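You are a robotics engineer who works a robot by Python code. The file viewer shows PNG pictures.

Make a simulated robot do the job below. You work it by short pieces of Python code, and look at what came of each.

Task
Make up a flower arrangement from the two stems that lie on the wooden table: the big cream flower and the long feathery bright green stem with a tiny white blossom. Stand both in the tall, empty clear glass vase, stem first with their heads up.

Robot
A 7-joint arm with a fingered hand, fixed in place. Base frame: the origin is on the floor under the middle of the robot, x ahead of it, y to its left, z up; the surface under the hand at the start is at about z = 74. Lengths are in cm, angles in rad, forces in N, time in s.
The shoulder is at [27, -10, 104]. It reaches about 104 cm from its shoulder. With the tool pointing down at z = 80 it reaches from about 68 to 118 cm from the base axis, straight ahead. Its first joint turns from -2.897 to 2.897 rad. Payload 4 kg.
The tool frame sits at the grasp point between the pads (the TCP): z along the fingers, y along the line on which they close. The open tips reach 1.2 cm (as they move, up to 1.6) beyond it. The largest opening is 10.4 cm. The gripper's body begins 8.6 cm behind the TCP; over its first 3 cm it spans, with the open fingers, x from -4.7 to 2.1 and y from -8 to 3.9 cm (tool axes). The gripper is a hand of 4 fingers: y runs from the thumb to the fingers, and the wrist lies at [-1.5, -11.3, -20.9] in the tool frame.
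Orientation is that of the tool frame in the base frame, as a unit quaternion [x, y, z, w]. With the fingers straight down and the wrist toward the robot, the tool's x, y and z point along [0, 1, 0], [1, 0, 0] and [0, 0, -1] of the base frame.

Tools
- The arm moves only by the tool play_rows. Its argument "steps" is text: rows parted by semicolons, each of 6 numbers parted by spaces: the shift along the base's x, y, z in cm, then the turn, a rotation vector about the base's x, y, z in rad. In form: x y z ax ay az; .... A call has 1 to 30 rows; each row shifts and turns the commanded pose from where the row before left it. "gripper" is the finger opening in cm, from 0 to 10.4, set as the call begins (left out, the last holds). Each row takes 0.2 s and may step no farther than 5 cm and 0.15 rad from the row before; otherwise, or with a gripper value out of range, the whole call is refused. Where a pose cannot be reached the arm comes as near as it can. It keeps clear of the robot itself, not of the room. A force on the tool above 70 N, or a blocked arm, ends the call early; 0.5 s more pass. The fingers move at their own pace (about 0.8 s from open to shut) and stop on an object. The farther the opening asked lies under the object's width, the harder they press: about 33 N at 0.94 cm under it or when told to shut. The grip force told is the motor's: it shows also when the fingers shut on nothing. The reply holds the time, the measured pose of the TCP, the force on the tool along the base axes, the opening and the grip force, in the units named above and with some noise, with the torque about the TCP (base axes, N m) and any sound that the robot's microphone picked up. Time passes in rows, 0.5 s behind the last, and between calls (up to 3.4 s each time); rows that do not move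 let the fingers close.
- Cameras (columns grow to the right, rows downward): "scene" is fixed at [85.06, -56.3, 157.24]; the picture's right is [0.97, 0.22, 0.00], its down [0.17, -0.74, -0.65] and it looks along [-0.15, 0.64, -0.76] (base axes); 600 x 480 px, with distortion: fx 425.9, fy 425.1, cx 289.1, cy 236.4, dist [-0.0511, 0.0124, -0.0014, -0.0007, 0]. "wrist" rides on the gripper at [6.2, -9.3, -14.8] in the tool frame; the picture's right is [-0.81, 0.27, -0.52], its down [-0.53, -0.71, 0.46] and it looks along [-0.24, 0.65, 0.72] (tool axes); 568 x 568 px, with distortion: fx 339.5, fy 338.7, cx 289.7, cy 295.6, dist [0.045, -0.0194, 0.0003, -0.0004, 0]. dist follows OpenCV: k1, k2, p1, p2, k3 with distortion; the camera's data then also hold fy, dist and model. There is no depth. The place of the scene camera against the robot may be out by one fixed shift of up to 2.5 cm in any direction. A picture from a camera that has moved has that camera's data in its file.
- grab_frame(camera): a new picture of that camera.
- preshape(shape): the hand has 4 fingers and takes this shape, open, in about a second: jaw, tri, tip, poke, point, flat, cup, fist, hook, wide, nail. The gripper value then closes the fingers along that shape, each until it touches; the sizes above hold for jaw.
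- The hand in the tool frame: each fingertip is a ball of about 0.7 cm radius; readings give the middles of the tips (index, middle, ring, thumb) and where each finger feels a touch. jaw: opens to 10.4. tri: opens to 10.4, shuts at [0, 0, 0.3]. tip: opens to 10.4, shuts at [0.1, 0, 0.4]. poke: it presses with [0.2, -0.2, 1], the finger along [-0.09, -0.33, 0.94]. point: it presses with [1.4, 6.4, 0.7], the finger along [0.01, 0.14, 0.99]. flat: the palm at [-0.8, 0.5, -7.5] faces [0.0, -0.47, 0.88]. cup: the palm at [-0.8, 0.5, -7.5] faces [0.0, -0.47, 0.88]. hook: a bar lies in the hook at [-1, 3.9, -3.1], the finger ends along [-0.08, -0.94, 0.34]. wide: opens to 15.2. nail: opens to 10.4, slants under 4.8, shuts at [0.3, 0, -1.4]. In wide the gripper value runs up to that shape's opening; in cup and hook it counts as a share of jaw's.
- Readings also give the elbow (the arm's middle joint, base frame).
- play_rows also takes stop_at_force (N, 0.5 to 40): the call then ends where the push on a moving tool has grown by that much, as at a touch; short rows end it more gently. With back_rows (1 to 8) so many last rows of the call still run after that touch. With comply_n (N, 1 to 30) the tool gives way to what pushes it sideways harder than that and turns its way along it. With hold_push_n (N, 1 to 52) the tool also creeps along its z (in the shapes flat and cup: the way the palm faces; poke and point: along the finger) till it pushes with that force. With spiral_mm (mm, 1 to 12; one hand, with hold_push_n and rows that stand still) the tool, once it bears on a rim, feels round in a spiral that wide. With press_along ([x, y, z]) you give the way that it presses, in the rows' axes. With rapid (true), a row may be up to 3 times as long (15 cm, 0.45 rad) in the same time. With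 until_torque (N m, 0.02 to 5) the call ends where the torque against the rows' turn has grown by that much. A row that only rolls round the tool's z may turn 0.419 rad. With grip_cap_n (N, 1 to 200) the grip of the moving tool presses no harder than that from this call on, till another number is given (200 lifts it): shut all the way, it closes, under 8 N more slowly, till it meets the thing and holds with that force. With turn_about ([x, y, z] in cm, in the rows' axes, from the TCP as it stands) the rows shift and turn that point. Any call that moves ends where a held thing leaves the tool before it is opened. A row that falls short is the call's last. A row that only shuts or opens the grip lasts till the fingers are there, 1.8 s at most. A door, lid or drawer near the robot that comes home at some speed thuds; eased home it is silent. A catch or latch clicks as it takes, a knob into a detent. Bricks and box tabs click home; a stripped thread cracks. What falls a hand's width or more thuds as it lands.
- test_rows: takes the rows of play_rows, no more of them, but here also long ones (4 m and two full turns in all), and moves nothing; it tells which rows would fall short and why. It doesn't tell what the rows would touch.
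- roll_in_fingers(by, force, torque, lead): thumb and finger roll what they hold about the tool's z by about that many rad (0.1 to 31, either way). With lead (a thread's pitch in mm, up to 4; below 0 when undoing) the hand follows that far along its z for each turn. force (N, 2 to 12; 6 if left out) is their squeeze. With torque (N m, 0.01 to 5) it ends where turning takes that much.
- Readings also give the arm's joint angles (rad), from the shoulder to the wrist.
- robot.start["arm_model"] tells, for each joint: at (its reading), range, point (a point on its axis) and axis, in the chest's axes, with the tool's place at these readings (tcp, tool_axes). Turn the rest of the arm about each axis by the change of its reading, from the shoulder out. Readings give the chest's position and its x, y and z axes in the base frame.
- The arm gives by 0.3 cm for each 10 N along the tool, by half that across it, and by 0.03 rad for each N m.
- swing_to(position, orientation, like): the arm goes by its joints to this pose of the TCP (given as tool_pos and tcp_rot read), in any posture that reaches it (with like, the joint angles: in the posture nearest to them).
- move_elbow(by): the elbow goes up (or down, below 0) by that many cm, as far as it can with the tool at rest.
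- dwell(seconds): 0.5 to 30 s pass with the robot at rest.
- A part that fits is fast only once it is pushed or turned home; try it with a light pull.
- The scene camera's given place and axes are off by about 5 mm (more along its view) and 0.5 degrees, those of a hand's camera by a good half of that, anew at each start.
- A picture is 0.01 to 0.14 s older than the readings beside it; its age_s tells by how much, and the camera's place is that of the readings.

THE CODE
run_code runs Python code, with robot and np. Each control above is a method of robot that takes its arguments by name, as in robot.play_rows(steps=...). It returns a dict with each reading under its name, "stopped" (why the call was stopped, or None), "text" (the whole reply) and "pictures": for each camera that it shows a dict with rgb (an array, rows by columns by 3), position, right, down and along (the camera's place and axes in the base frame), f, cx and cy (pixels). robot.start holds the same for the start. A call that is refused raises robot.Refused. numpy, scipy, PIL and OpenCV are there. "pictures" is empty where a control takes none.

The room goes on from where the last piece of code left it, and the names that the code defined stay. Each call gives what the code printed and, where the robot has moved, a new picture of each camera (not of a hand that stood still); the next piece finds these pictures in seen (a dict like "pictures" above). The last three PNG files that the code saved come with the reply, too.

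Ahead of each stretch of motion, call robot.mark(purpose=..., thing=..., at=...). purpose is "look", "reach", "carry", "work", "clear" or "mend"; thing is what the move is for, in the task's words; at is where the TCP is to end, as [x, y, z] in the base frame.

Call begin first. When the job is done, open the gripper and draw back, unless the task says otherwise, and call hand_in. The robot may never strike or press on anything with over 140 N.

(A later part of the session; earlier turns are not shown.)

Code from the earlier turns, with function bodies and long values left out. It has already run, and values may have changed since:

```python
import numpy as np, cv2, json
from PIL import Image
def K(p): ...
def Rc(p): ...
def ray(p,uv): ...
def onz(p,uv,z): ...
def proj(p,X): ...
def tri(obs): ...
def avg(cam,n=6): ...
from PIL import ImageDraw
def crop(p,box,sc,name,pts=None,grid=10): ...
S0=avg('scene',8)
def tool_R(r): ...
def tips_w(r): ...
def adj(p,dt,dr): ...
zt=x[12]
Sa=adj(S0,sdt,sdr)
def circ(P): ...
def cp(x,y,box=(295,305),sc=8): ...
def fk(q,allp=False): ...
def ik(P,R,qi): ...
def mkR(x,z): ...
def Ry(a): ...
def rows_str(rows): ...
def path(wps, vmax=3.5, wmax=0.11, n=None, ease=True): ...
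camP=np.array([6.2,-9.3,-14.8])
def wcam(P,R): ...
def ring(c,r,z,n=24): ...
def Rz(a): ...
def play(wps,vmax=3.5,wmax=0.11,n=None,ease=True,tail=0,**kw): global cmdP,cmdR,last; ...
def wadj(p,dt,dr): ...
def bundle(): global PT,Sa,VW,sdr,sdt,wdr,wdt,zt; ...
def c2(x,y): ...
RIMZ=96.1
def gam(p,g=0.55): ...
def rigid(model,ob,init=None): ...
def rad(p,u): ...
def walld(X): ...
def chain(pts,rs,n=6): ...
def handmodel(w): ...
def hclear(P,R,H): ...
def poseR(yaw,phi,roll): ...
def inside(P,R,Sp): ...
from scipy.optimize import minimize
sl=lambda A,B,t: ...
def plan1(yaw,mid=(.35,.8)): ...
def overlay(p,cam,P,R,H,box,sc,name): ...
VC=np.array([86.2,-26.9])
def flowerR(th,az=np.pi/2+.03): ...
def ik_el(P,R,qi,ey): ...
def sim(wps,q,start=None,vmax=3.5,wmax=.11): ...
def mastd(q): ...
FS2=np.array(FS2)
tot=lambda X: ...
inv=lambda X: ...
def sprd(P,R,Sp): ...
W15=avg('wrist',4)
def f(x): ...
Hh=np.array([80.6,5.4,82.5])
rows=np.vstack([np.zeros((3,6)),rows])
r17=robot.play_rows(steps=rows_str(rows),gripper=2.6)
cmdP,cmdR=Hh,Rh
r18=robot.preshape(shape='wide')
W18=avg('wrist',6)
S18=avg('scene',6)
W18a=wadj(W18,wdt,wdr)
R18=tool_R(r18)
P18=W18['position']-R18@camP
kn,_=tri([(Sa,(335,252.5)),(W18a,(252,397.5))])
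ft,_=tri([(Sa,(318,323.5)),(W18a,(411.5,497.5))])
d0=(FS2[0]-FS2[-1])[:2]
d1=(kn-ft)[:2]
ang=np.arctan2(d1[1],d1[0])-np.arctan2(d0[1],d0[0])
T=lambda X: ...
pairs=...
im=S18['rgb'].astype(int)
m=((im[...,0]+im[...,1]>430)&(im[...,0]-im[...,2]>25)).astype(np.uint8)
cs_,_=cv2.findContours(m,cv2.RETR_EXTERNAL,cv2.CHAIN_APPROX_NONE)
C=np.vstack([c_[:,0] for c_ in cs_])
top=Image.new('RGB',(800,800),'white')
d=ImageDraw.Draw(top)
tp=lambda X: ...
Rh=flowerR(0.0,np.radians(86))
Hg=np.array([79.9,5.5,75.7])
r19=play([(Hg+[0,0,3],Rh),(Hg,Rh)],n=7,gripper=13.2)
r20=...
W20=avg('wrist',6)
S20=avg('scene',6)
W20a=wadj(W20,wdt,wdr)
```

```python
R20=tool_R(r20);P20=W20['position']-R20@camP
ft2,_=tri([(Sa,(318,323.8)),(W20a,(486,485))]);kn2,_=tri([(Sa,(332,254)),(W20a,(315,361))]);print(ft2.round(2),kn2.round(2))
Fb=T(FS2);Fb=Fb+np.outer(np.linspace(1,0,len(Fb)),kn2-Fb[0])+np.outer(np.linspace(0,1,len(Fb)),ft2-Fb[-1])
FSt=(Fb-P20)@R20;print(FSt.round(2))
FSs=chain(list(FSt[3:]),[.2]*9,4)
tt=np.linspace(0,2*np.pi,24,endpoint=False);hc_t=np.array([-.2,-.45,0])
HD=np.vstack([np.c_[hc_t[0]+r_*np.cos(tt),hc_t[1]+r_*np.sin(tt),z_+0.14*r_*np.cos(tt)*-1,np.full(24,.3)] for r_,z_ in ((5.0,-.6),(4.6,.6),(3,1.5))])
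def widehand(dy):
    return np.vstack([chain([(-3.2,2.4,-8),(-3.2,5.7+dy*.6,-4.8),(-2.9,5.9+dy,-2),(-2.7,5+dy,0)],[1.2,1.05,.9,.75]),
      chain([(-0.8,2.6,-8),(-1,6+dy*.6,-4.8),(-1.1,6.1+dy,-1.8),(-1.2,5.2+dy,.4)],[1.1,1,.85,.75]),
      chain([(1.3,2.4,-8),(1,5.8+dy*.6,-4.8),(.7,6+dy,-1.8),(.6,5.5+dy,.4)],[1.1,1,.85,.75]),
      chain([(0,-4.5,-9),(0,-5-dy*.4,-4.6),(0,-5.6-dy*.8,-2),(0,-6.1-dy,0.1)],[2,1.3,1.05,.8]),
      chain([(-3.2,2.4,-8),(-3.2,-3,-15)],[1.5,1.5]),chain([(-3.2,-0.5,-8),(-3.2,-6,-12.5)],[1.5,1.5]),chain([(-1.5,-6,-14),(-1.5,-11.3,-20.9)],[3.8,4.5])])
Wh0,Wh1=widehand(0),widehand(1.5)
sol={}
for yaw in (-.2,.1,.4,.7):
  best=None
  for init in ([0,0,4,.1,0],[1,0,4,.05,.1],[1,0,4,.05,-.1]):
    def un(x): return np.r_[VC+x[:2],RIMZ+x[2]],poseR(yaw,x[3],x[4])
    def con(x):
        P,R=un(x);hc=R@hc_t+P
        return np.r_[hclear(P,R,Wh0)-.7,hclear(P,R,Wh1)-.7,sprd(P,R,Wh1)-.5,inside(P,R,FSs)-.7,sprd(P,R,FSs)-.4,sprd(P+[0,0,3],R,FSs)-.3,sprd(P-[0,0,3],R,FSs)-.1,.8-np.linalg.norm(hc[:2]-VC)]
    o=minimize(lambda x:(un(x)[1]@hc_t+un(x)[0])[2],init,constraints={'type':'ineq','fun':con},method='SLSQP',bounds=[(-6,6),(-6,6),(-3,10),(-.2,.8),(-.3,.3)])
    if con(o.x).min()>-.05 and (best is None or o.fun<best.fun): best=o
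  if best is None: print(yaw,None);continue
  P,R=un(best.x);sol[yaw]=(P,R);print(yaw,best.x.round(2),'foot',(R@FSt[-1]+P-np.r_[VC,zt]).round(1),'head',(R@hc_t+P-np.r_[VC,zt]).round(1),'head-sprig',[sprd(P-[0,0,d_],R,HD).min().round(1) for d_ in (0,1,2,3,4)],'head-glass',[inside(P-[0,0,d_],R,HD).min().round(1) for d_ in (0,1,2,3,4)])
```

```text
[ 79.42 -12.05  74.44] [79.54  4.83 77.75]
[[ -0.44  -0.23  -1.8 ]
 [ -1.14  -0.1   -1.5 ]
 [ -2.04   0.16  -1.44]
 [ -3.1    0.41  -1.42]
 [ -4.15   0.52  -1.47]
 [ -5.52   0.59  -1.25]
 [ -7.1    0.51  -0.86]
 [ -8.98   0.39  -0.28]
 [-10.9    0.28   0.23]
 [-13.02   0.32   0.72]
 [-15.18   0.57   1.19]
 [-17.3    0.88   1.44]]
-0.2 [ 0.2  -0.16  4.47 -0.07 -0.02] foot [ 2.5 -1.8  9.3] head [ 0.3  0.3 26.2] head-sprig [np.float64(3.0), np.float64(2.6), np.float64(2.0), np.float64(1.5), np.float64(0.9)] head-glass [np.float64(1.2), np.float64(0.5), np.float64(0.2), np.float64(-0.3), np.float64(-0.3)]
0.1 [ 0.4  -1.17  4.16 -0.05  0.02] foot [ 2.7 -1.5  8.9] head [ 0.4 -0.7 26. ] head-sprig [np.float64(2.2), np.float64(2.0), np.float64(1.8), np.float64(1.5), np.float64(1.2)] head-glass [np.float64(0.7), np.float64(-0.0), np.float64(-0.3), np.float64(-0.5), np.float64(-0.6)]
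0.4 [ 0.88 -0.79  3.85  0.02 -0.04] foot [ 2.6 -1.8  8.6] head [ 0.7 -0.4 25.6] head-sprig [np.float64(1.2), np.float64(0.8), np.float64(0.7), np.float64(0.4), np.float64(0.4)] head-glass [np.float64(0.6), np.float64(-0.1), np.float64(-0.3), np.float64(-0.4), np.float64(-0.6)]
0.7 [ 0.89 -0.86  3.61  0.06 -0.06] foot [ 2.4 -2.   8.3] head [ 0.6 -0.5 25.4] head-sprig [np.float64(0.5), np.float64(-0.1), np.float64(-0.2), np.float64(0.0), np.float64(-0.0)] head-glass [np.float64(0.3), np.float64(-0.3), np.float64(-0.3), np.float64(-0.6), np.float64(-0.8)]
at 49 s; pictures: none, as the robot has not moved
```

```python
Prel2,Rrel2=sol[.4];Rhov2=Rrel2;Phov2=Prel2+[-.7,.5,16.2]
print('hover foot',(Rhov2@FSt[-1]+Phov2-np.r_[VC,RIMZ]).round(1))
ALL=np.vstack([Wh0,FSs,HD,[[6.2,-9.3,-14.8,3.5]]])
qn=np.array(r20['joint angles'])
def rep(tag,Q,E,rows,PP,RR):
    el=np.array([fk(q,True)[2][3] for q in Q]);Q2,E2,_,_,_=sim([(Prel2,Rrel2)],Q[-1],(Phov2,Rhov2))
    print(tag,len(rows),round(E,2),Q[-1].round(2),'elbow',el[-1].round(0),el[:,1].min().round(0),el[:,1].max().round(0),'step',np.abs(np.diff(Q,axis=0)).max().round(2),'mast',min(mastd(q) for q in Q).round(1),'clear',min(hclear(p,r.as_matrix(),ALL).min() for p,r in zip(PP,RR)).round(1),'end',Q2[-1].round(2),round(E2,2))
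for za,t1,t2 in ((97,.0,.4),(100,0,.5),(104,0,.5),(104,.1,.6),(100,.15,.6),(108,.0,.6)):
    w=[(Hg+[0,0,5],Rh),(np.array([81,2,za*1.]),sl(Rh,Rhov2,t1)),(np.array([83.5,-10,114.]),sl(Rh,Rhov2,t2)),(Phov2,Rhov2)]
    rep((za,t1,t2),*sim(w,qn,None,3.2,.1))
print()
for za in (84,95,102,108):
    Q,E,rows,PP,RR=sim([(np.array([80.5,4,za*1.]),Rh)],qn);qa=Q[-1];print('lift',za,qa.round(2),fk(qa,True)[2][3].round(0),'step',np.abs(np.diff(Q,axis=0)).max().round(2))
    for ey in (-4,-12):
        qb,e=ik_el(Phov2,Rhov2,np.array([-.3,.6,-.9,2.1,-.7,-1.1,2.1]),ey)
        sw=[fk(qa+(qb-qa)*t) for t in np.linspace(0,1,31)]
        Q2,E2,_,_,_=sim([(Prel2,Rrel2)],qb,(Phov2,Rhov2))
        print('   ',ey,qb.round(2),round(e,2),'clear',min(hclear(p,R,ALL).min() for p,R in sw).round(1),[p.round(0).tolist() for p,R in sw[::6]],'end',Q2[-1].round(2),round(E2,2))
```

```text
hover foot [ 1.9 -1.3  2.8]
(97, 0.0, 0.4) 27 0.0 [ 1.34  0.51  1.13  2.3  -0.02 -0.97  1.08] elbow [ 36. -31. 140.] -31.0 -7.0 step 0.39 mast 21.8 clear 3.8 end [ 1.13  0.93  0.87  2.31 -0.23 -1.3   0.92] 0.0
(100, 0, 0.5) 28 0.0 [ 0.79  0.29  0.45  2.3  -0.14 -1.    1.48] elbow [ 39. -20. 144.] -20.0 -6.0 step 0.28 mast 21.8 clear 3.2 end [ 0.72  0.71  0.37  2.31 -0.19 -1.38  1.32] 0.0
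(104, 0, 0.5) 30 0.0 [ 1.14  0.38  0.86  2.3  -0.09 -0.98  1.29] elbow [ 37. -25. 142.] -25.0 -6.0 step 0.3 mast 21.8 clear 3.1 end [ 0.98  0.82  0.68  2.31 -0.21 -1.33  1.09] 0.0
(104, 0.1, 0.6) 28 0.0 [ 1.4   1.61  1.9   2.3  -2.84  1.18  2.81] elbow [ 38. -51. 104.] -51.0 -7.0 step 0.71 mast 21.9 clear 2.5 end [ 1.46  2.04  1.85  2.28 -2.84  1.02  2.41] 5.34
(100, 0.15, 0.6) 26 0.0 [ 1.4   1.61  1.9   2.3  -2.84  1.18  2.81] elbow [ 38. -51. 104.] -51.0 -7.0 step 0.49 mast 22.2 clear 2.6 end [ 1.46  2.04  1.85  2.28 -2.84  1.02  2.41] 5.34
(108, 0.0, 0.6) 31 0.0 [ 0.67  0.28  0.31  2.3  -0.15 -1.    1.53] elbow [ 40. -19. 144.] -19.0 -6.0 step 0.31 mast 21.8 clear 2.3 end [ 0.62  0.69  0.26  2.31 -0.18 -1.39  1.4 ] 0.0

lift 84 [-0.05  0.58  0.31  2.18 -2.13  0.43  2.38] [ 53.  -7. 137.] step 0.07
    -4 [-0.47  0.45 -1.01  2.3  -0.26 -1.1   2.04] 0.0 clear -0.2 [[80.0, 4.0, 84.0], [77.0, -1.0, 82.0], [78.0, -3.0, 84.0], [83.0, -7.0, 91.0], [87.0, -16.0, 102.0], [86.0, -27.0, 116.0]] end [-0.27  0.88 -0.79  2.31 -0.04 -1.48  2.11] 0.0
    -12 [ 0.02  0.29 -0.42  2.3  -0.21 -1.04  1.76] 0.0 clear 0.6 [[80.0, 4.0, 84.0], [77.0, 0.0, 84.0], [78.0, -1.0, 87.0], [83.0, -5.0, 94.0], [87.0, -14.0, 104.0], [86.0, -27.0, 116.0]] end [ 0.09  0.71 -0.36  2.31 -0.12 -1.45  1.78] 0.0
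lift 95 [-0.05  0.35  0.3   2.13 -1.42  0.33  1.68] [ 45.  -8. 143.] step 0.22
    -4 [-0.47  0.45 -1.01  2.3  -0.26 -1.1   2.04] 0.0 clear -0.3 [[80.0, 4.0, 95.0], [81.0, 2.0, 93.0], [83.0, -2.0, 94.0], [87.0, -9.0, 98.0], [89.0, -18.0, 106.0], [86.0, -27.0, 116.0]] end [-0.27  0.88 -0.79  2.31 -0.04 -1.48  2.11] 0.0
    -12 [ 0.02  0.29 -0.42  2.3  -0.21 -1.04  1.76] 0.0 clear 0.4 [[80.0, 4.0, 95.0], [81.0, 2.0, 95.0], [83.0, -1.0, 97.0], [87.0, -6.0, 102.0], [88.0, -16.0, 109.0], [86.0, -27.0, 116.0]] end [ 0.09  0.71 -0.36  2.31 -0.12 -1.45  1.78] 0.0
lift 102 [ 0.13  0.25  0.5   2.06 -1.    0.42  1.23] [ 41. -10. 144.] step 0.25
    -4 [-0.47  0.45 -1.01  2.3  -0.26 -1.1   2.04] 0.0 clear -0.1 [[80.0, 4.0, 102.0], [83.0, 1.0, 99.0], [86.0, -3.0, 99.0], [89.0, -10.0, 101.0], [89.0, -19.0, 107.0], [86.0, -27.0, 116.0]] end [-0.27  0.88 -0.79  2.31 -0.04 -1.48  2.11] 0.0
    -12 [ 0.02  0.29 -0.42  2.3  -0.21 -1.04  1.76] 0.0 clear 0.2 [[80.0, 4.0, 102.0], [83.0, 2.0, 101.0], [86.0, -2.0, 102.0], [88.0, -8.0, 105.0], [89.0, -17.0, 110.0], [86.0, -27.0, 116.0]] end [ 0.09  0.71 -0.36  2.31 -0.12 -1.45  1.78] 0.0
lift 108 [ 0.23  0.18  0.6   1.98 -0.73  0.52  0.96] [ 38. -10. 145.] step 0.25
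    -4 [-0.47  0.45 -1.01  2.3  -0.26 -1.1   2.04] 0.0 clear -0.1 [[81.0, 4.0, 108.0], [85.0, 1.0, 104.0], [88.0, -5.0, 103.0], [90.0, -12.0, 104.0], [90.0, -20.0, 108.0], [86.0, -27.0, 116.0]] end [-0.27  0.88 -0.79  2.31 -0.04 -1.48  2.11] 0.0
    -12 [ 0.02  0.29 -0.42  2.3  -0.21 -1.04  1.76] 0.0 clear -0.2 [[81.0, 4.0, 108.0], [84.0, 2.0, 106.0], [87.0, -3.0, 106.0], [89.0, -10.0, 108.0], [89.0, -18.0, 112.0], [86.0, -27.0, 116.0]] end [ 0.09  0.71 -0.36  2.31 -0.12 -1.45  1.78] 0.0
at 49 s; pictures: none, as the robot has not moved
```

```python
robot.mark(purpose='carry',thing='big cream flower',at=Prel2.round(1).tolist())
r21=play([(Hg+[0,0,5],Rh)],n=5)
W21=avg('wrist',4);S21=avg('scene',4);W21a=wadj(W21,wdt,wdr)
R21=tool_R(r21);P21=W21['position']-R21@camP
crop(gam(W21,.7),(150,230,520,568),3,'a.png',grid=20,pts=proj(W21a,FSt@R21.T+P21))
crop(S21,(290,200,390,335),8,'b.png',grid=10,pts=proj(Sa,FSt@R21.T+P21))
```

```text
time: 50.4
tool_pos: [79.67, 5.59, 80.06]
tcp_rot: [0.732, 0.681, 0.001, -0.002]
contact_force: [0.9, -0.1, 0.0]
torque: [0.04, -0.01, 0.0]
gripper_width: 7.74
grasp_force: 0.1
shape: wide
fingertips: [[0.63, 4.53, 0.46], [-1.06, 3.81, 0.44], [-2.68, 4.22, 0.17], [0.05, -4.86, 0.31]]
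joint angles: [-0.035, 0.668, 0.372, 2.192, -2.211, 0.532, 2.473]
elbow: [56.51, -7.3, 134.93]
joints allow a turn about the tool's z of: [3.491, -6.283]
chest position: [27.08, 0.05, 103.9]
chest axes: [[1.0, 0.0, -0.0018], [0.0, 1.0, 0.0005], [0.0018, -0.0005, 1.0]]
stopped in row 5: the held thing left the tool; the commanded pose is now the measured one
err [-0.23  0.09 -0.64] [ 0.004  0.001 -0.002]
at 51 s; pictures: scene, wrist, a.png, b.png
```

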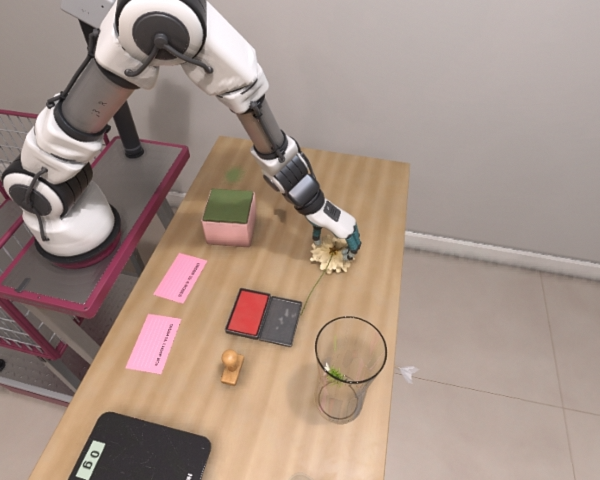

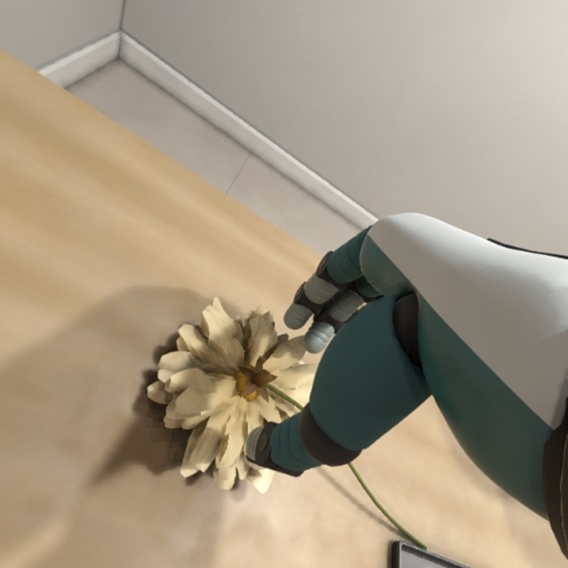

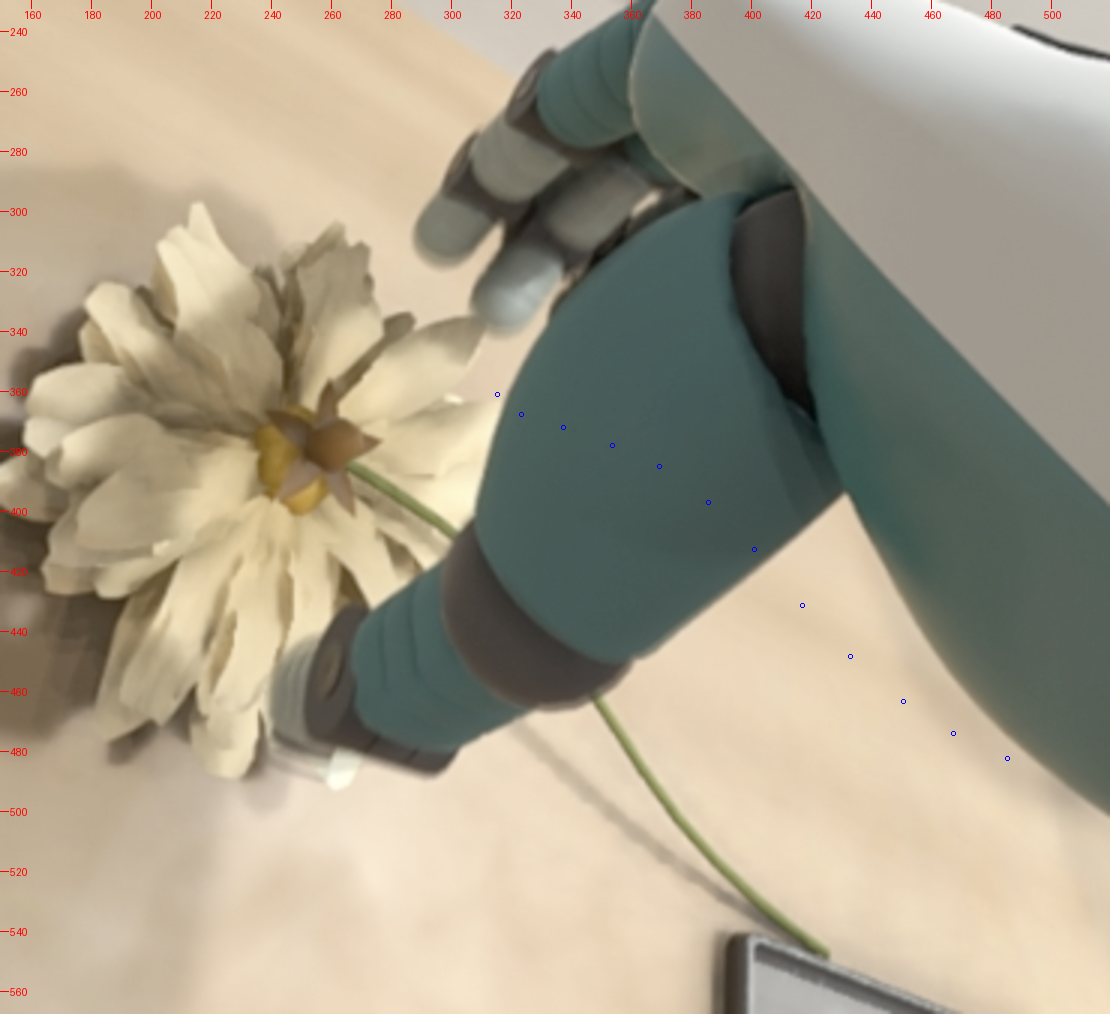

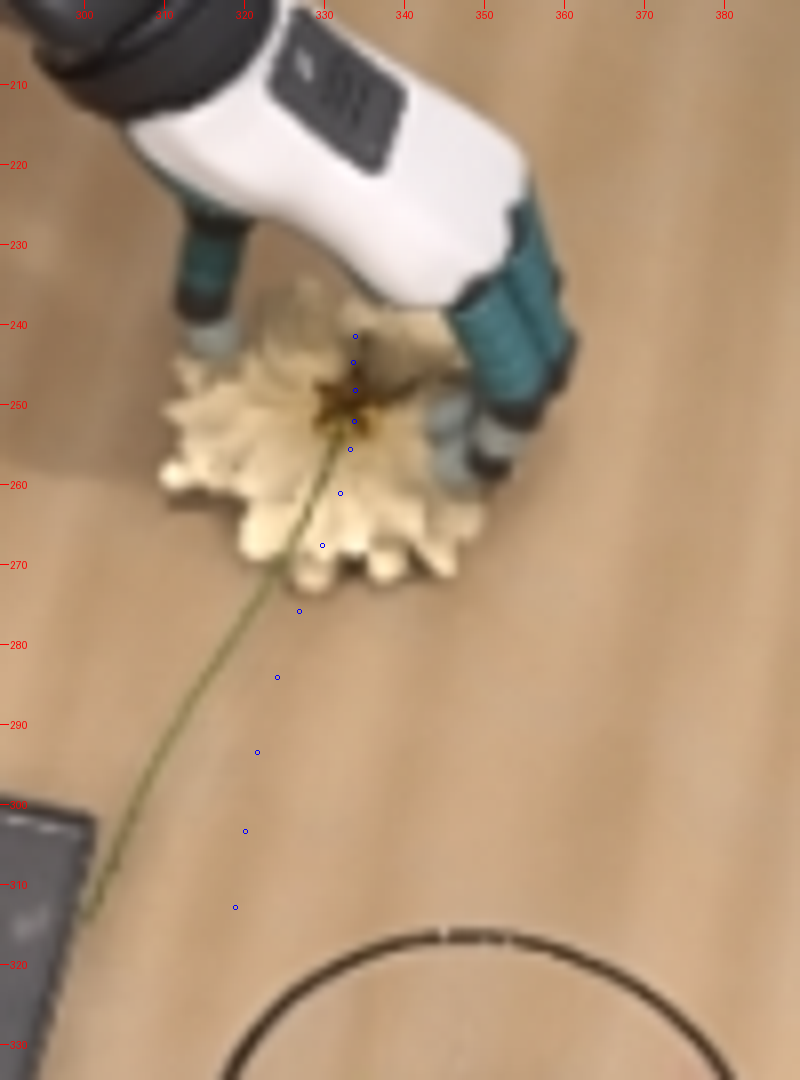

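```python
print(cmdP, P21)
kn3,e1=tri([(Sa,(333,249)),(W21a,(262.5,377.5))]);ft3,e2=tri([(Sa,(300,314.7)),(W21a,(425,548))]);print(kn3.round(2),e1,ft3.round(2),e2)
crop(gam(W21,.7),(215,330,335,440),9,'a.png',grid=10)
crop(gam(W15,.7),(120,290,280,410),7,'b.png',grid=10)
both=dict(S21);both['rgb']=np.vstack([S0['rgb'][280:350,220:320],S21['rgb'][280:350,220:320]]);crop(both,(0,0,100,140),7,'c.png',grid=0)
```

```text
[79.67  5.59 80.06] [79.83014336  5.4717738  80.19960204]
[79.48  6.01 78.12] [0.02 0.02] [ 75.24 -10.65  74.33] [0.06 0.06]
at 51 s; pictures: a.png, b.png, c.png
```

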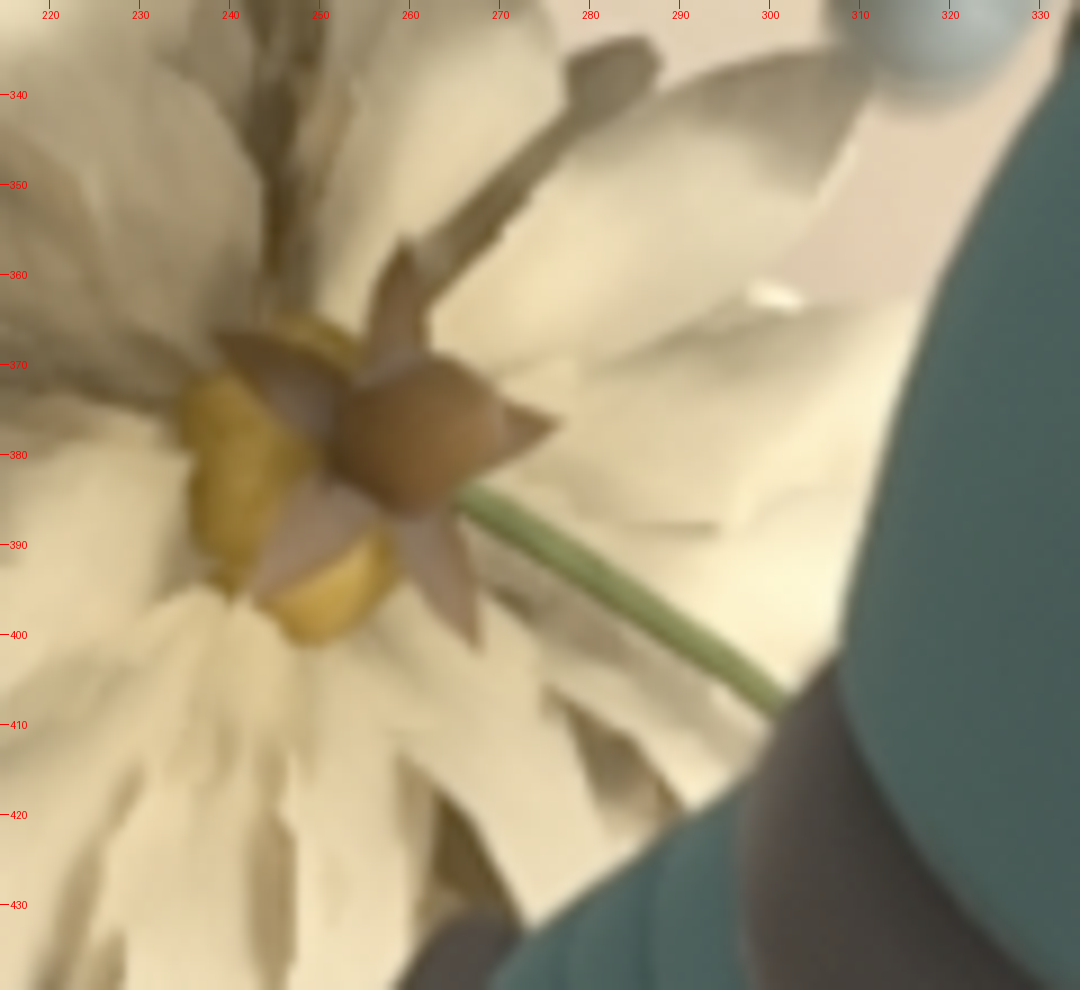

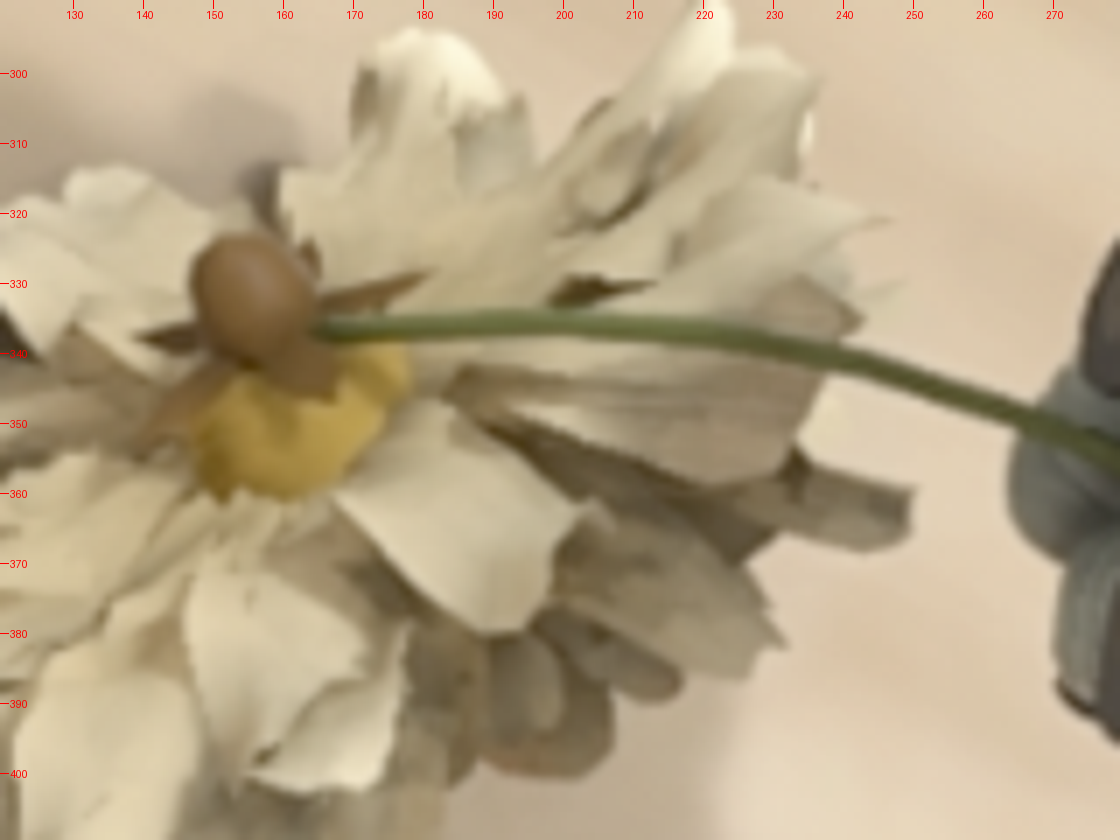

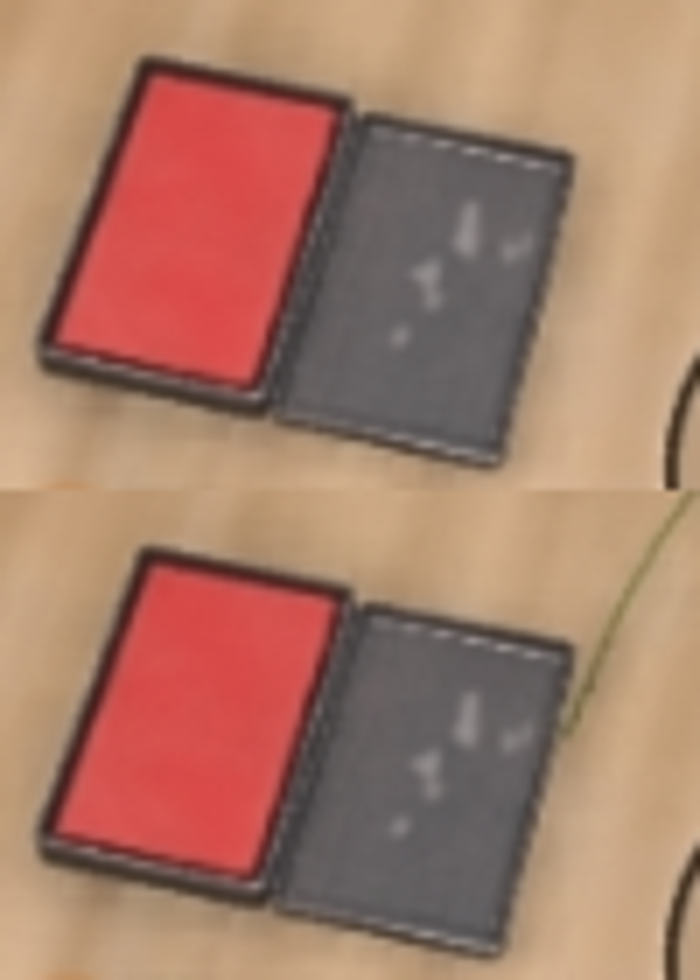

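```python
d1=(kn3-ft3)[:2];ang=np.arctan2(d1[1],d1[0])-np.arctan2(d0[1],d0[0]);print(np.degrees(ang))
T3=lambda X:(np.array(X)-FS2[0])@Rz(ang).T+np.r_[kn3[:2],FS2[0][2]]
FS3=T3(FS2);N=T3([80.77,3.55,77.8]);print(FS3.round(2),N)
Rn=flowerR(0.0,np.radians(98)+ang)
robot.mark(purpose='mend',thing='big cream flower',at=N.round(1).tolist())
r=robot.preshape(shape='tri');print(r['fingertips'],r.get('touch'))
r22=play([(N+[0,0,2.5],Rn)],n=5,gripper=1.6)
W22=avg('wrist',6);S22=avg('scene',6);W22a=wadj(W22,wdt,wdr)
R22=tool_R(r22);P22=W22['position']-R22@camP;print(P22)
crop(gam(W22,.7),(170,290,340,460),6,'a.png',grid=10,pts=np.vstack([proj(W22a,FS3),proj(W22a,np.array(r22['fingertips'])@R22.T+P22)]))
crop(S22,(290,210,390,335),8,'b.png',grid=10,pts=proj(Sa,FS3))
```

```text
-17.60957057769569
[[ 79.48   6.01  77.94]
 [ 79.36   5.27  77.62]
 [ 79.3    4.32  77.53]
 [ 79.19   3.21  77.48]
 [ 78.95   2.15  77.5 ]
 [ 78.57   0.79  77.25]
 [ 78.    -0.72  76.82]
 [ 77.3   -2.51  76.21]
 [ 76.61  -4.34  75.67]
 [ 76.    -6.41  75.15]
 [ 75.58  -8.57  74.64]
 [ 75.23 -10.71  74.36]] [79.11673416  2.89248806 77.8       ]
[[0.79, 5.61, 0.33], [-0.92, 5.68, 0.42], [-2.46, -0.7, -5.11], [0.04, -5.85, 0.2]] None
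time: 53.8
tool_pos: [79.19, 2.95, 80.41]
tcp_rot: [0.763, 0.646, -0.001, -0.002]
contact_force: [0.2, 0.2, 0.2]
torque: [0.02, 0.01, 0.03]
gripper_width: 1.88
grasp_force: 1.3
shape: tri
fingertips: [[0.86, 1.58, 0.39], [-0.86, 1.63, 0.41], [-2.41, -0.71, -5.49], [0.02, -1.64, 0.31]]
joint angles: [-0.012, 0.651, 0.363, 2.224, -2.168, 0.559, 2.499]
elbow: [55.41, -8.3, 135.38]
joints allow a turn about the tool's z of: [3.491, -6.283]
chest position: [27.08, 0.04, 103.9]
chest axes: [[1.0, 0.0, -0.0018], [0.0, 1.0, 0.0005], [0.0018, -0.0005, 1.0]]
err [0.07 0.06 0.11] [0.002 0.004 0.002]
[79.26905582  2.77709532 80.41316531]
at 54 s; pictures: scene, wrist, a.png, b.png
```

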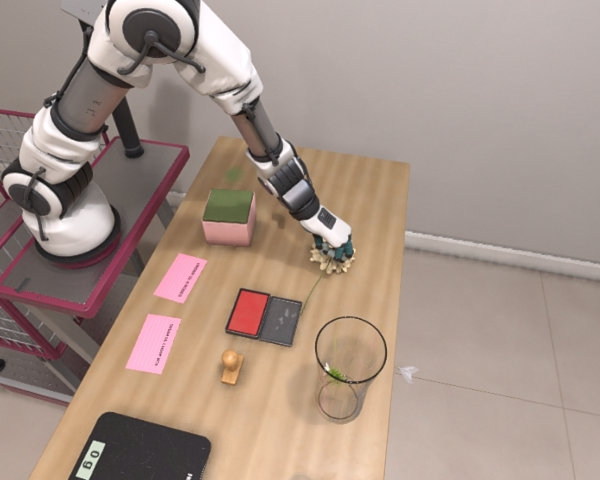

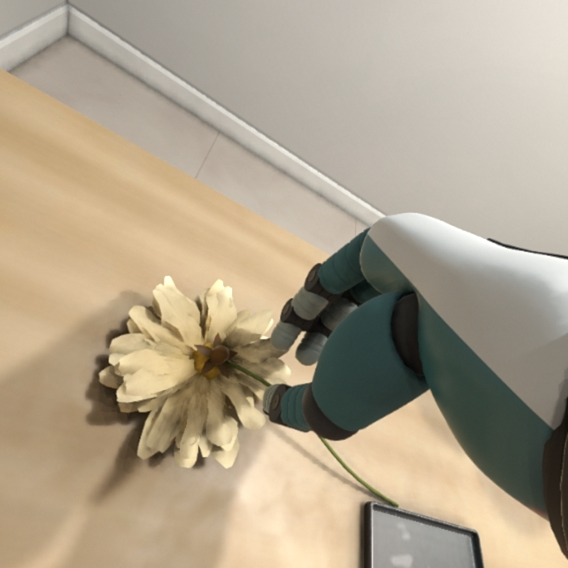

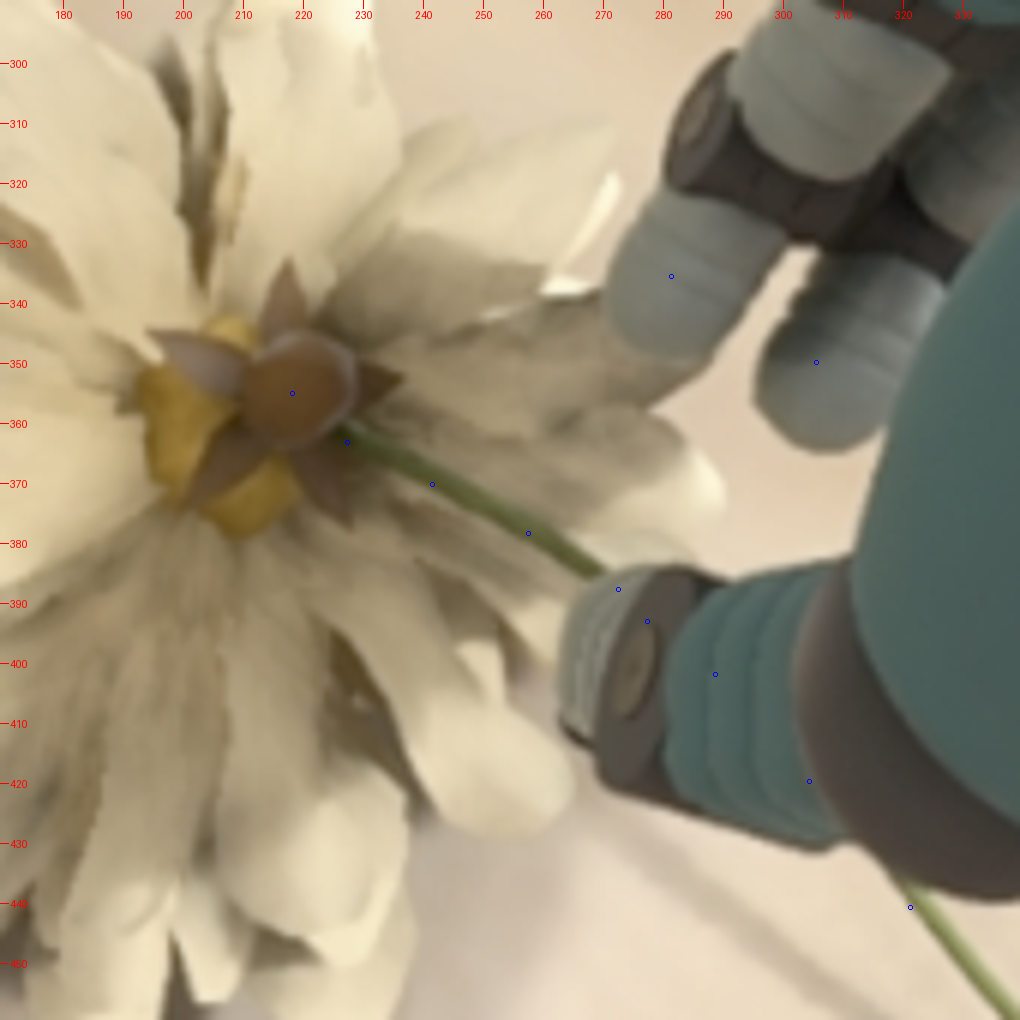

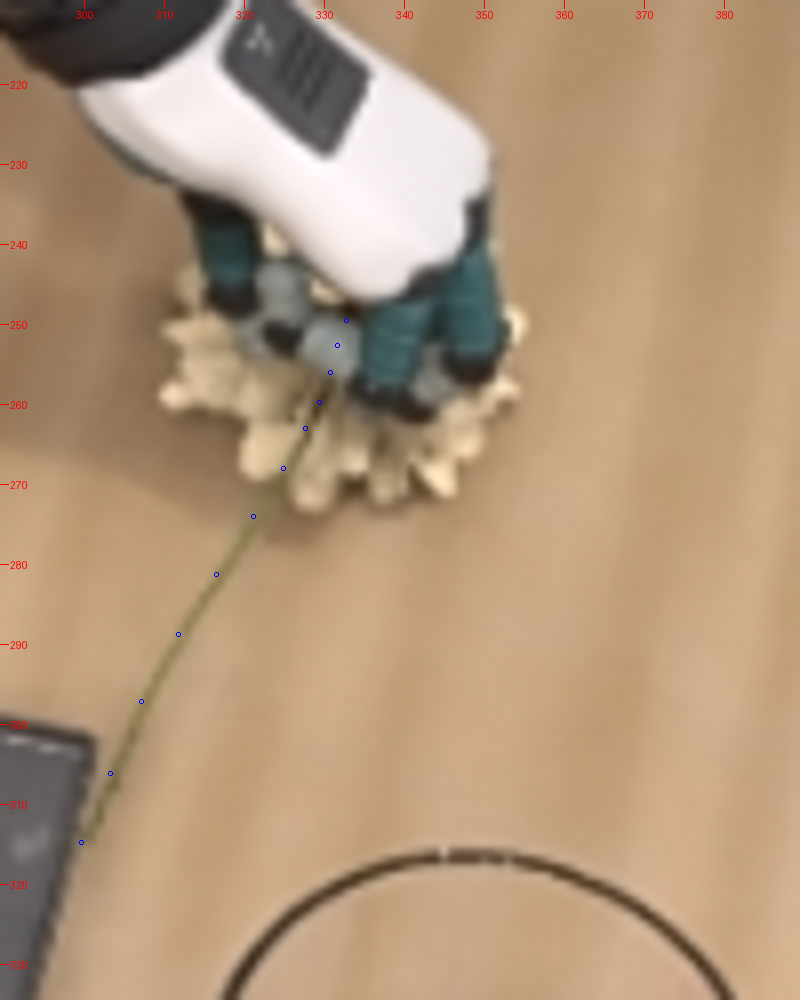

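```python
N=np.array([79.1,2.9,77.65])
robot.mark(purpose='reach',thing='big cream flower',at=N.round(1).tolist())
r23=play([(N,Rn)],n=8,ease=False,tail=2,stop_at_force=2)
W23=avg('wrist',6);S23=avg('scene',4);W23a=wadj(W23,wdt,wdr)
R23=tool_R(r23);P23=W23['position']-R23@camP;print(P23)
crop(gam(W23,.6),(190,270,360,440),6,'a.png',grid=10,pts=np.vstack([proj(W23a,FS3),proj(W23a,np.array(r23['fingertips'])@R23.T+P23)]))
```

```text
time: 55.3
tool_pos: [79.22, 2.88, 79.51]
tcp_rot: [0.763, 0.646, -0.001, -0.002]
contact_force: [0.3, 0.0, 0.4]
torque: [-0.03, 0.04, 0.03]
gripper_width: 1.65
grasp_force: 0.1
shape: tri
fingertips: [[0.87, 1.51, 0.43], [-0.89, 1.51, 0.35], [-2.54, -0.65, -5.63], [-0.05, -1.65, 0.31]]
joint angles: [-0.005, 0.675, 0.37, 2.22, -2.19, 0.578, 2.519]
elbow: [56.38, -8.47, 135.07]
joints allow a turn about the tool's z of: [3.491, -6.283]
chest position: [27.08, 0.04, 103.9]
chest axes: [[1.0, 0.0, -0.0018], [0.0, 1.0, 0.0005], [0.0018, -0.0005, 1.0]]
stopped in row 5: the force on the tool changed by as much as was asked; the commanded pose now lies on the row's line, as far along as the tool got
err [ 0.12 -0.02  1.86] [0.002 0.004 0.002]
[79.29905582  2.90709532 79.52316531]
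at 55 s; pictures: scene, wrist, a.png
```

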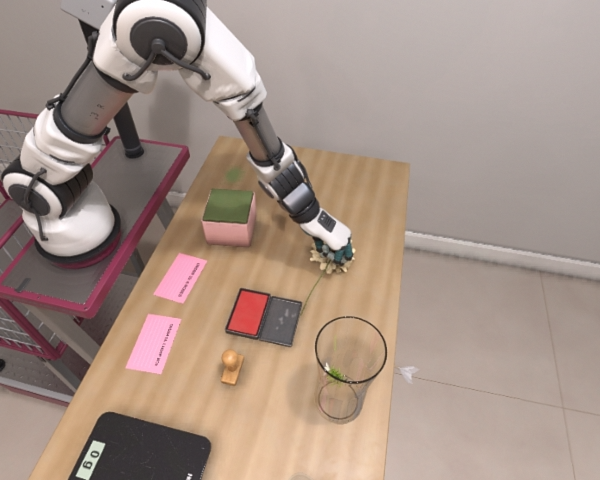

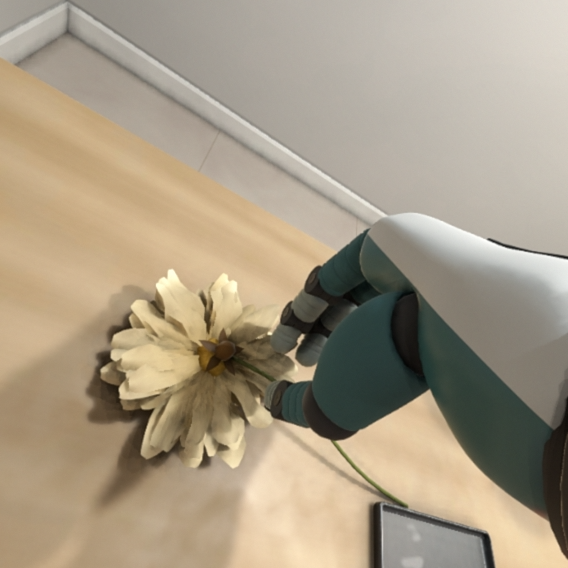

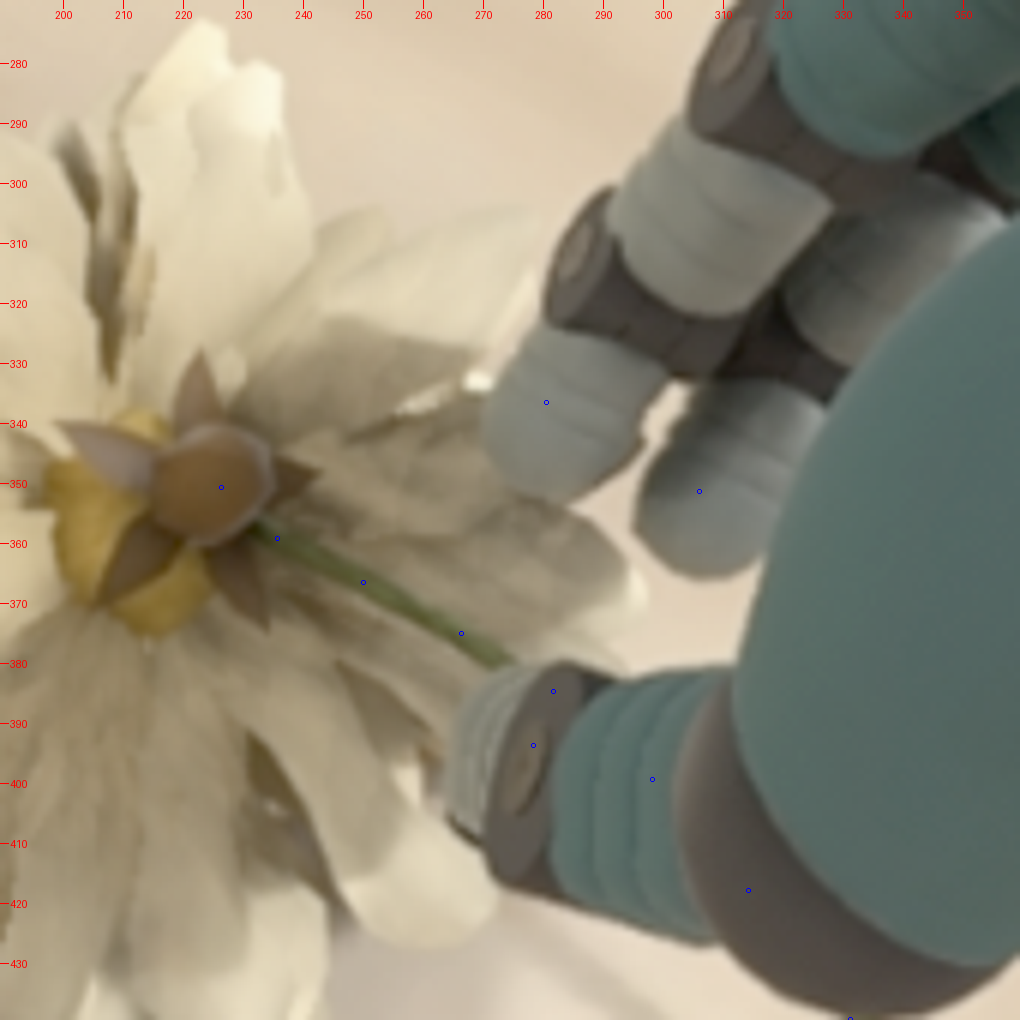

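```python
rows=np.array([[-.012,0,-.19,0,0,0]]*10+[[0]*6]*2)
r24=robot.play_rows(steps=rows_str(rows),stop_at_force=3);print(r24['text'])
cmdP=np.array(r24['tool_pos']);cmdR=Rn
W24=avg('wrist',6);S24=avg('scene',4);W24a=wadj(W24,wdt,wdr)
R24=tool_R(r24);P24=W24['position']-R24@camP;print(P24)
crop(gam(W24,.6),(190,270,360,440),6,'a.png',grid=10,pts=np.vstack([proj(W24a,FS3),proj(W24a,np.array(r24['fingertips'])@R24.T+P24)]))
```

```text
time: 56.3
tool_pos: [79.26, 2.9, 79.47]
tcp_rot: [0.763, 0.646, -0.001, -0.002]
contact_force: [-0.4, -0.7, 0.2]
torque: [0.02, -0.02, -0.02]
gripper_width: 1.65
grasp_force: 0.1
shape: tri
fingertips: [[0.87, 1.51, 0.43], [-0.89, 1.51, 0.35], [-2.54, -0.65, -5.63], [-0.05, -1.65, 0.31]]
touch: [[1.26, 1.49, 1.21], -, -, -]
joint angles: [-0.005, 0.677, 0.372, 2.218, -2.19, 0.579, 2.517]
elbow: [56.41, -8.31, 134.33]
joints allow a turn about the tool's z of: [3.491, -6.283]
chest position: [27.08, 0.04, 103.9]
chest axes: [[1.0, 0.0, -0.0018], [0.0, 1.0, 0.0005], [0.0018, -0.0005, 1.0]]
stopped in row 2: the force on the tool changed by as much as was asked; the commanded pose now lies on the row's line, as far along as the tool got
[79.33905582  2.93709532 79.48316531]
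at 56 s; pictures: scene, wrist, a.png
```

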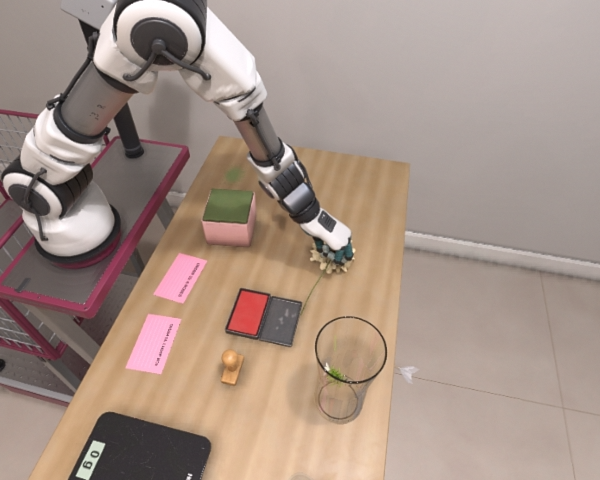

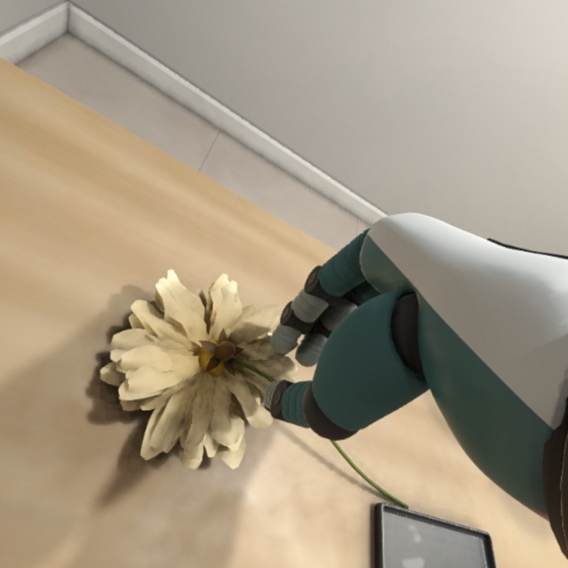

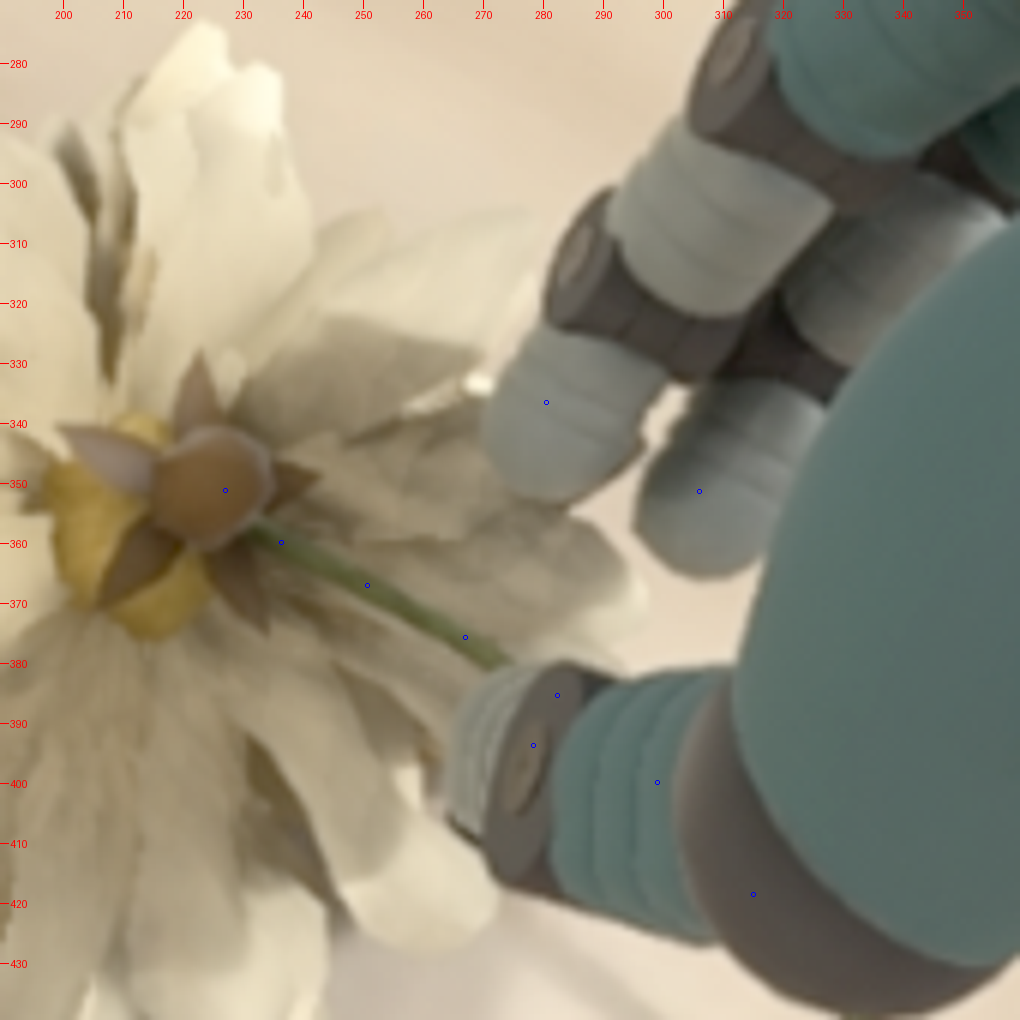

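```python
az2=np.radians(85)+ang;Rs2=flowerR(np.radians(-21),az2)
G2=T3([80.74,-1.15,76.85]);print(G2,np.degrees(az2))
tipsC=np.array([[.85,.8,.42],[-.9,.8,.28],[0,-.8,.25]])
dn3=np.vstack([np.linspace(FS3[i],FS3[i+1],50) for i in range(len(FS3)-1)])
St=(dn3-G2)@Rs2
for t in tipsC: i=np.abs(St[:,0]-t[0]).argmin();print(t,St[i].round(2))
qn=np.array(r24['joint angles'])
w=[(cmdP+[-.3,-.9,1.2],sl(cmdR,Rs2,.2)),(G2+[0,0,3.2],Rs2),(G2,Rs2)]
Q,E,rows,PP,RR=sim(w,qn,None,3,.09)
for q in Q: print(q.round(2),fk(q,True)[2][3].round(0))
print(E,robot.test_rows(steps=rows_str(rows))['text'])
qg=Q[-1]
FSt2=(FS3-G2)@Rs2;hc2=(T3([80.05,6.6,76.3])-G2)@Rs2;print(FSt2.round(1),hc2.round(1))
for yw in (1.1,1.3,1.5):
  Rv=poseR(yw,.03,0);Pv=np.r_[VC+[0,-2],RIMZ+12.5]
  for t1,t2 in ((0,.5),(.15,.6),(.3,.75)):
    Q,E,rows,PP,RR=sim([(G2+[0,0,6],Rs2),(np.array([79,-4,97.]),sl(Rs2,Rv,t1)),(np.array([82.5,-14,107.5]),sl(Rs2,Rv,t2)),(Pv,Rv),(Pv-[0,0,10],Rv)],qg,(G2,Rs2),3,.09)
    el=np.array([fk(q,True)[2][3] for q in Q]);print(yw,t1,round(E,2),Q[-1].round(2),el[-1].round(0),np.abs(np.diff(Q,axis=0)).max().round(2))
```

```text
[77.66625315 -1.57819476 76.85      ] 67.39042942230432
[0.85 0.8  0.42] [ 0.85 -0.02  0.36]
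[-0.9   0.8   0.28] [-0.92  0.02  0.25]
[ 0.   -0.8   0.25] [-0.01 -0.    0.31]
[-0.    0.69  0.37  2.21 -2.2   0.58  2.52] [ 57.  -9. 135.]
[ 0.02  0.67  0.39  2.23 -2.22  0.58  2.55] [ 56.  -9. 135.]
[ 0.08  0.66  0.42  2.25 -2.28  0.58  2.64] [ 56. -11. 135.]
[ 0.19  0.68  0.49  2.3  -2.4   0.61  2.78] [ 56. -14. 135.]
[ 0.3   0.7   0.56  2.34 -2.52  0.66  2.91] [ 56. -17. 134.]
[ 0.41  0.74  0.64  2.37 -2.59  0.71  2.98] [ 56. -20. 133.]
[ 0.48  0.79  0.7   2.38 -2.61  0.75  2.98] [ 57. -23. 132.]
[ 0.48  0.85  0.69  2.37 -2.64  0.8   2.98] [ 58. -23. 130.]
[ 0.48  0.88  0.68  2.36 -2.66  0.82  2.98] [ 59. -24. 129.]
6.535330819982904e-05 every row is in reach
fingertips at the last pose, as now bent (base frame): [[79.4, -1.3, 76.7], [78.7, -2.8, 76.2], [75.3, -5.3, 81.1], [76.2, -0.8, 76.5]]
[[ 7.6 -1.2  1.7]
 [ 6.8 -1.1  1.8]
 [ 5.9 -0.8  1.5]
 [ 4.9 -0.4  1.2]
 [ 3.9 -0.2  0.8]
 [ 2.5 -0.1  0.5]
 [ 0.8 -0.   0.4]
 [-1.2  0.   0.2]
 [-3.2  0.1  0. ]
 [-5.4  0.3 -0.2]
 [-7.6  0.8 -0.5]
 [-9.6  1.3 -1. ]] [ 7.  -1.4  3.3]
1.1 0 0.0 [ 1.59  1.64  1.47  1.95 -2.8  -0.09  2.68] [ 30. -52. 101.] 0.26
1.1 0.15 0.0 [ 1.59  1.65  1.47  1.95 -2.84 -0.09  2.71] [ 30. -52. 100.] 0.15
1.1 0.3 0.0 [ 1.59  1.65  1.47  1.95 -2.84 -0.09  2.71] [ 30. -52. 100.] 0.16
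1.3 0 0.0 [ 1.51  1.48  1.33  1.8  -2.58 -0.44  2.55] [ 34. -52. 107.] 0.25
1.3 0.15 0.0 [ 1.52  1.55  1.39  1.8  -2.8  -0.41  2.72] [ 33. -52. 104.] 0.15
1.3 0.3 0.0 [ 1.52  1.56  1.41  1.8  -2.84 -0.4   2.76] [ 33. -52. 104.] 0.16
1.5 0 0.0 [ 1.38  1.34  1.15  1.62 -2.49 -0.79  2.54] [ 39. -50. 112.] 0.24
1.5 0.15 0.0 [ 1.42  1.46  1.3   1.62 -2.75 -0.72  2.73] [ 37. -51. 108.] 0.15
1.5 0.3 0.0 [ 1.43  1.5   1.34  1.62 -2.84 -0.7   2.79] [ 37. -51. 106.] 0.17
at 56 s; pictures: scene, wrist
```

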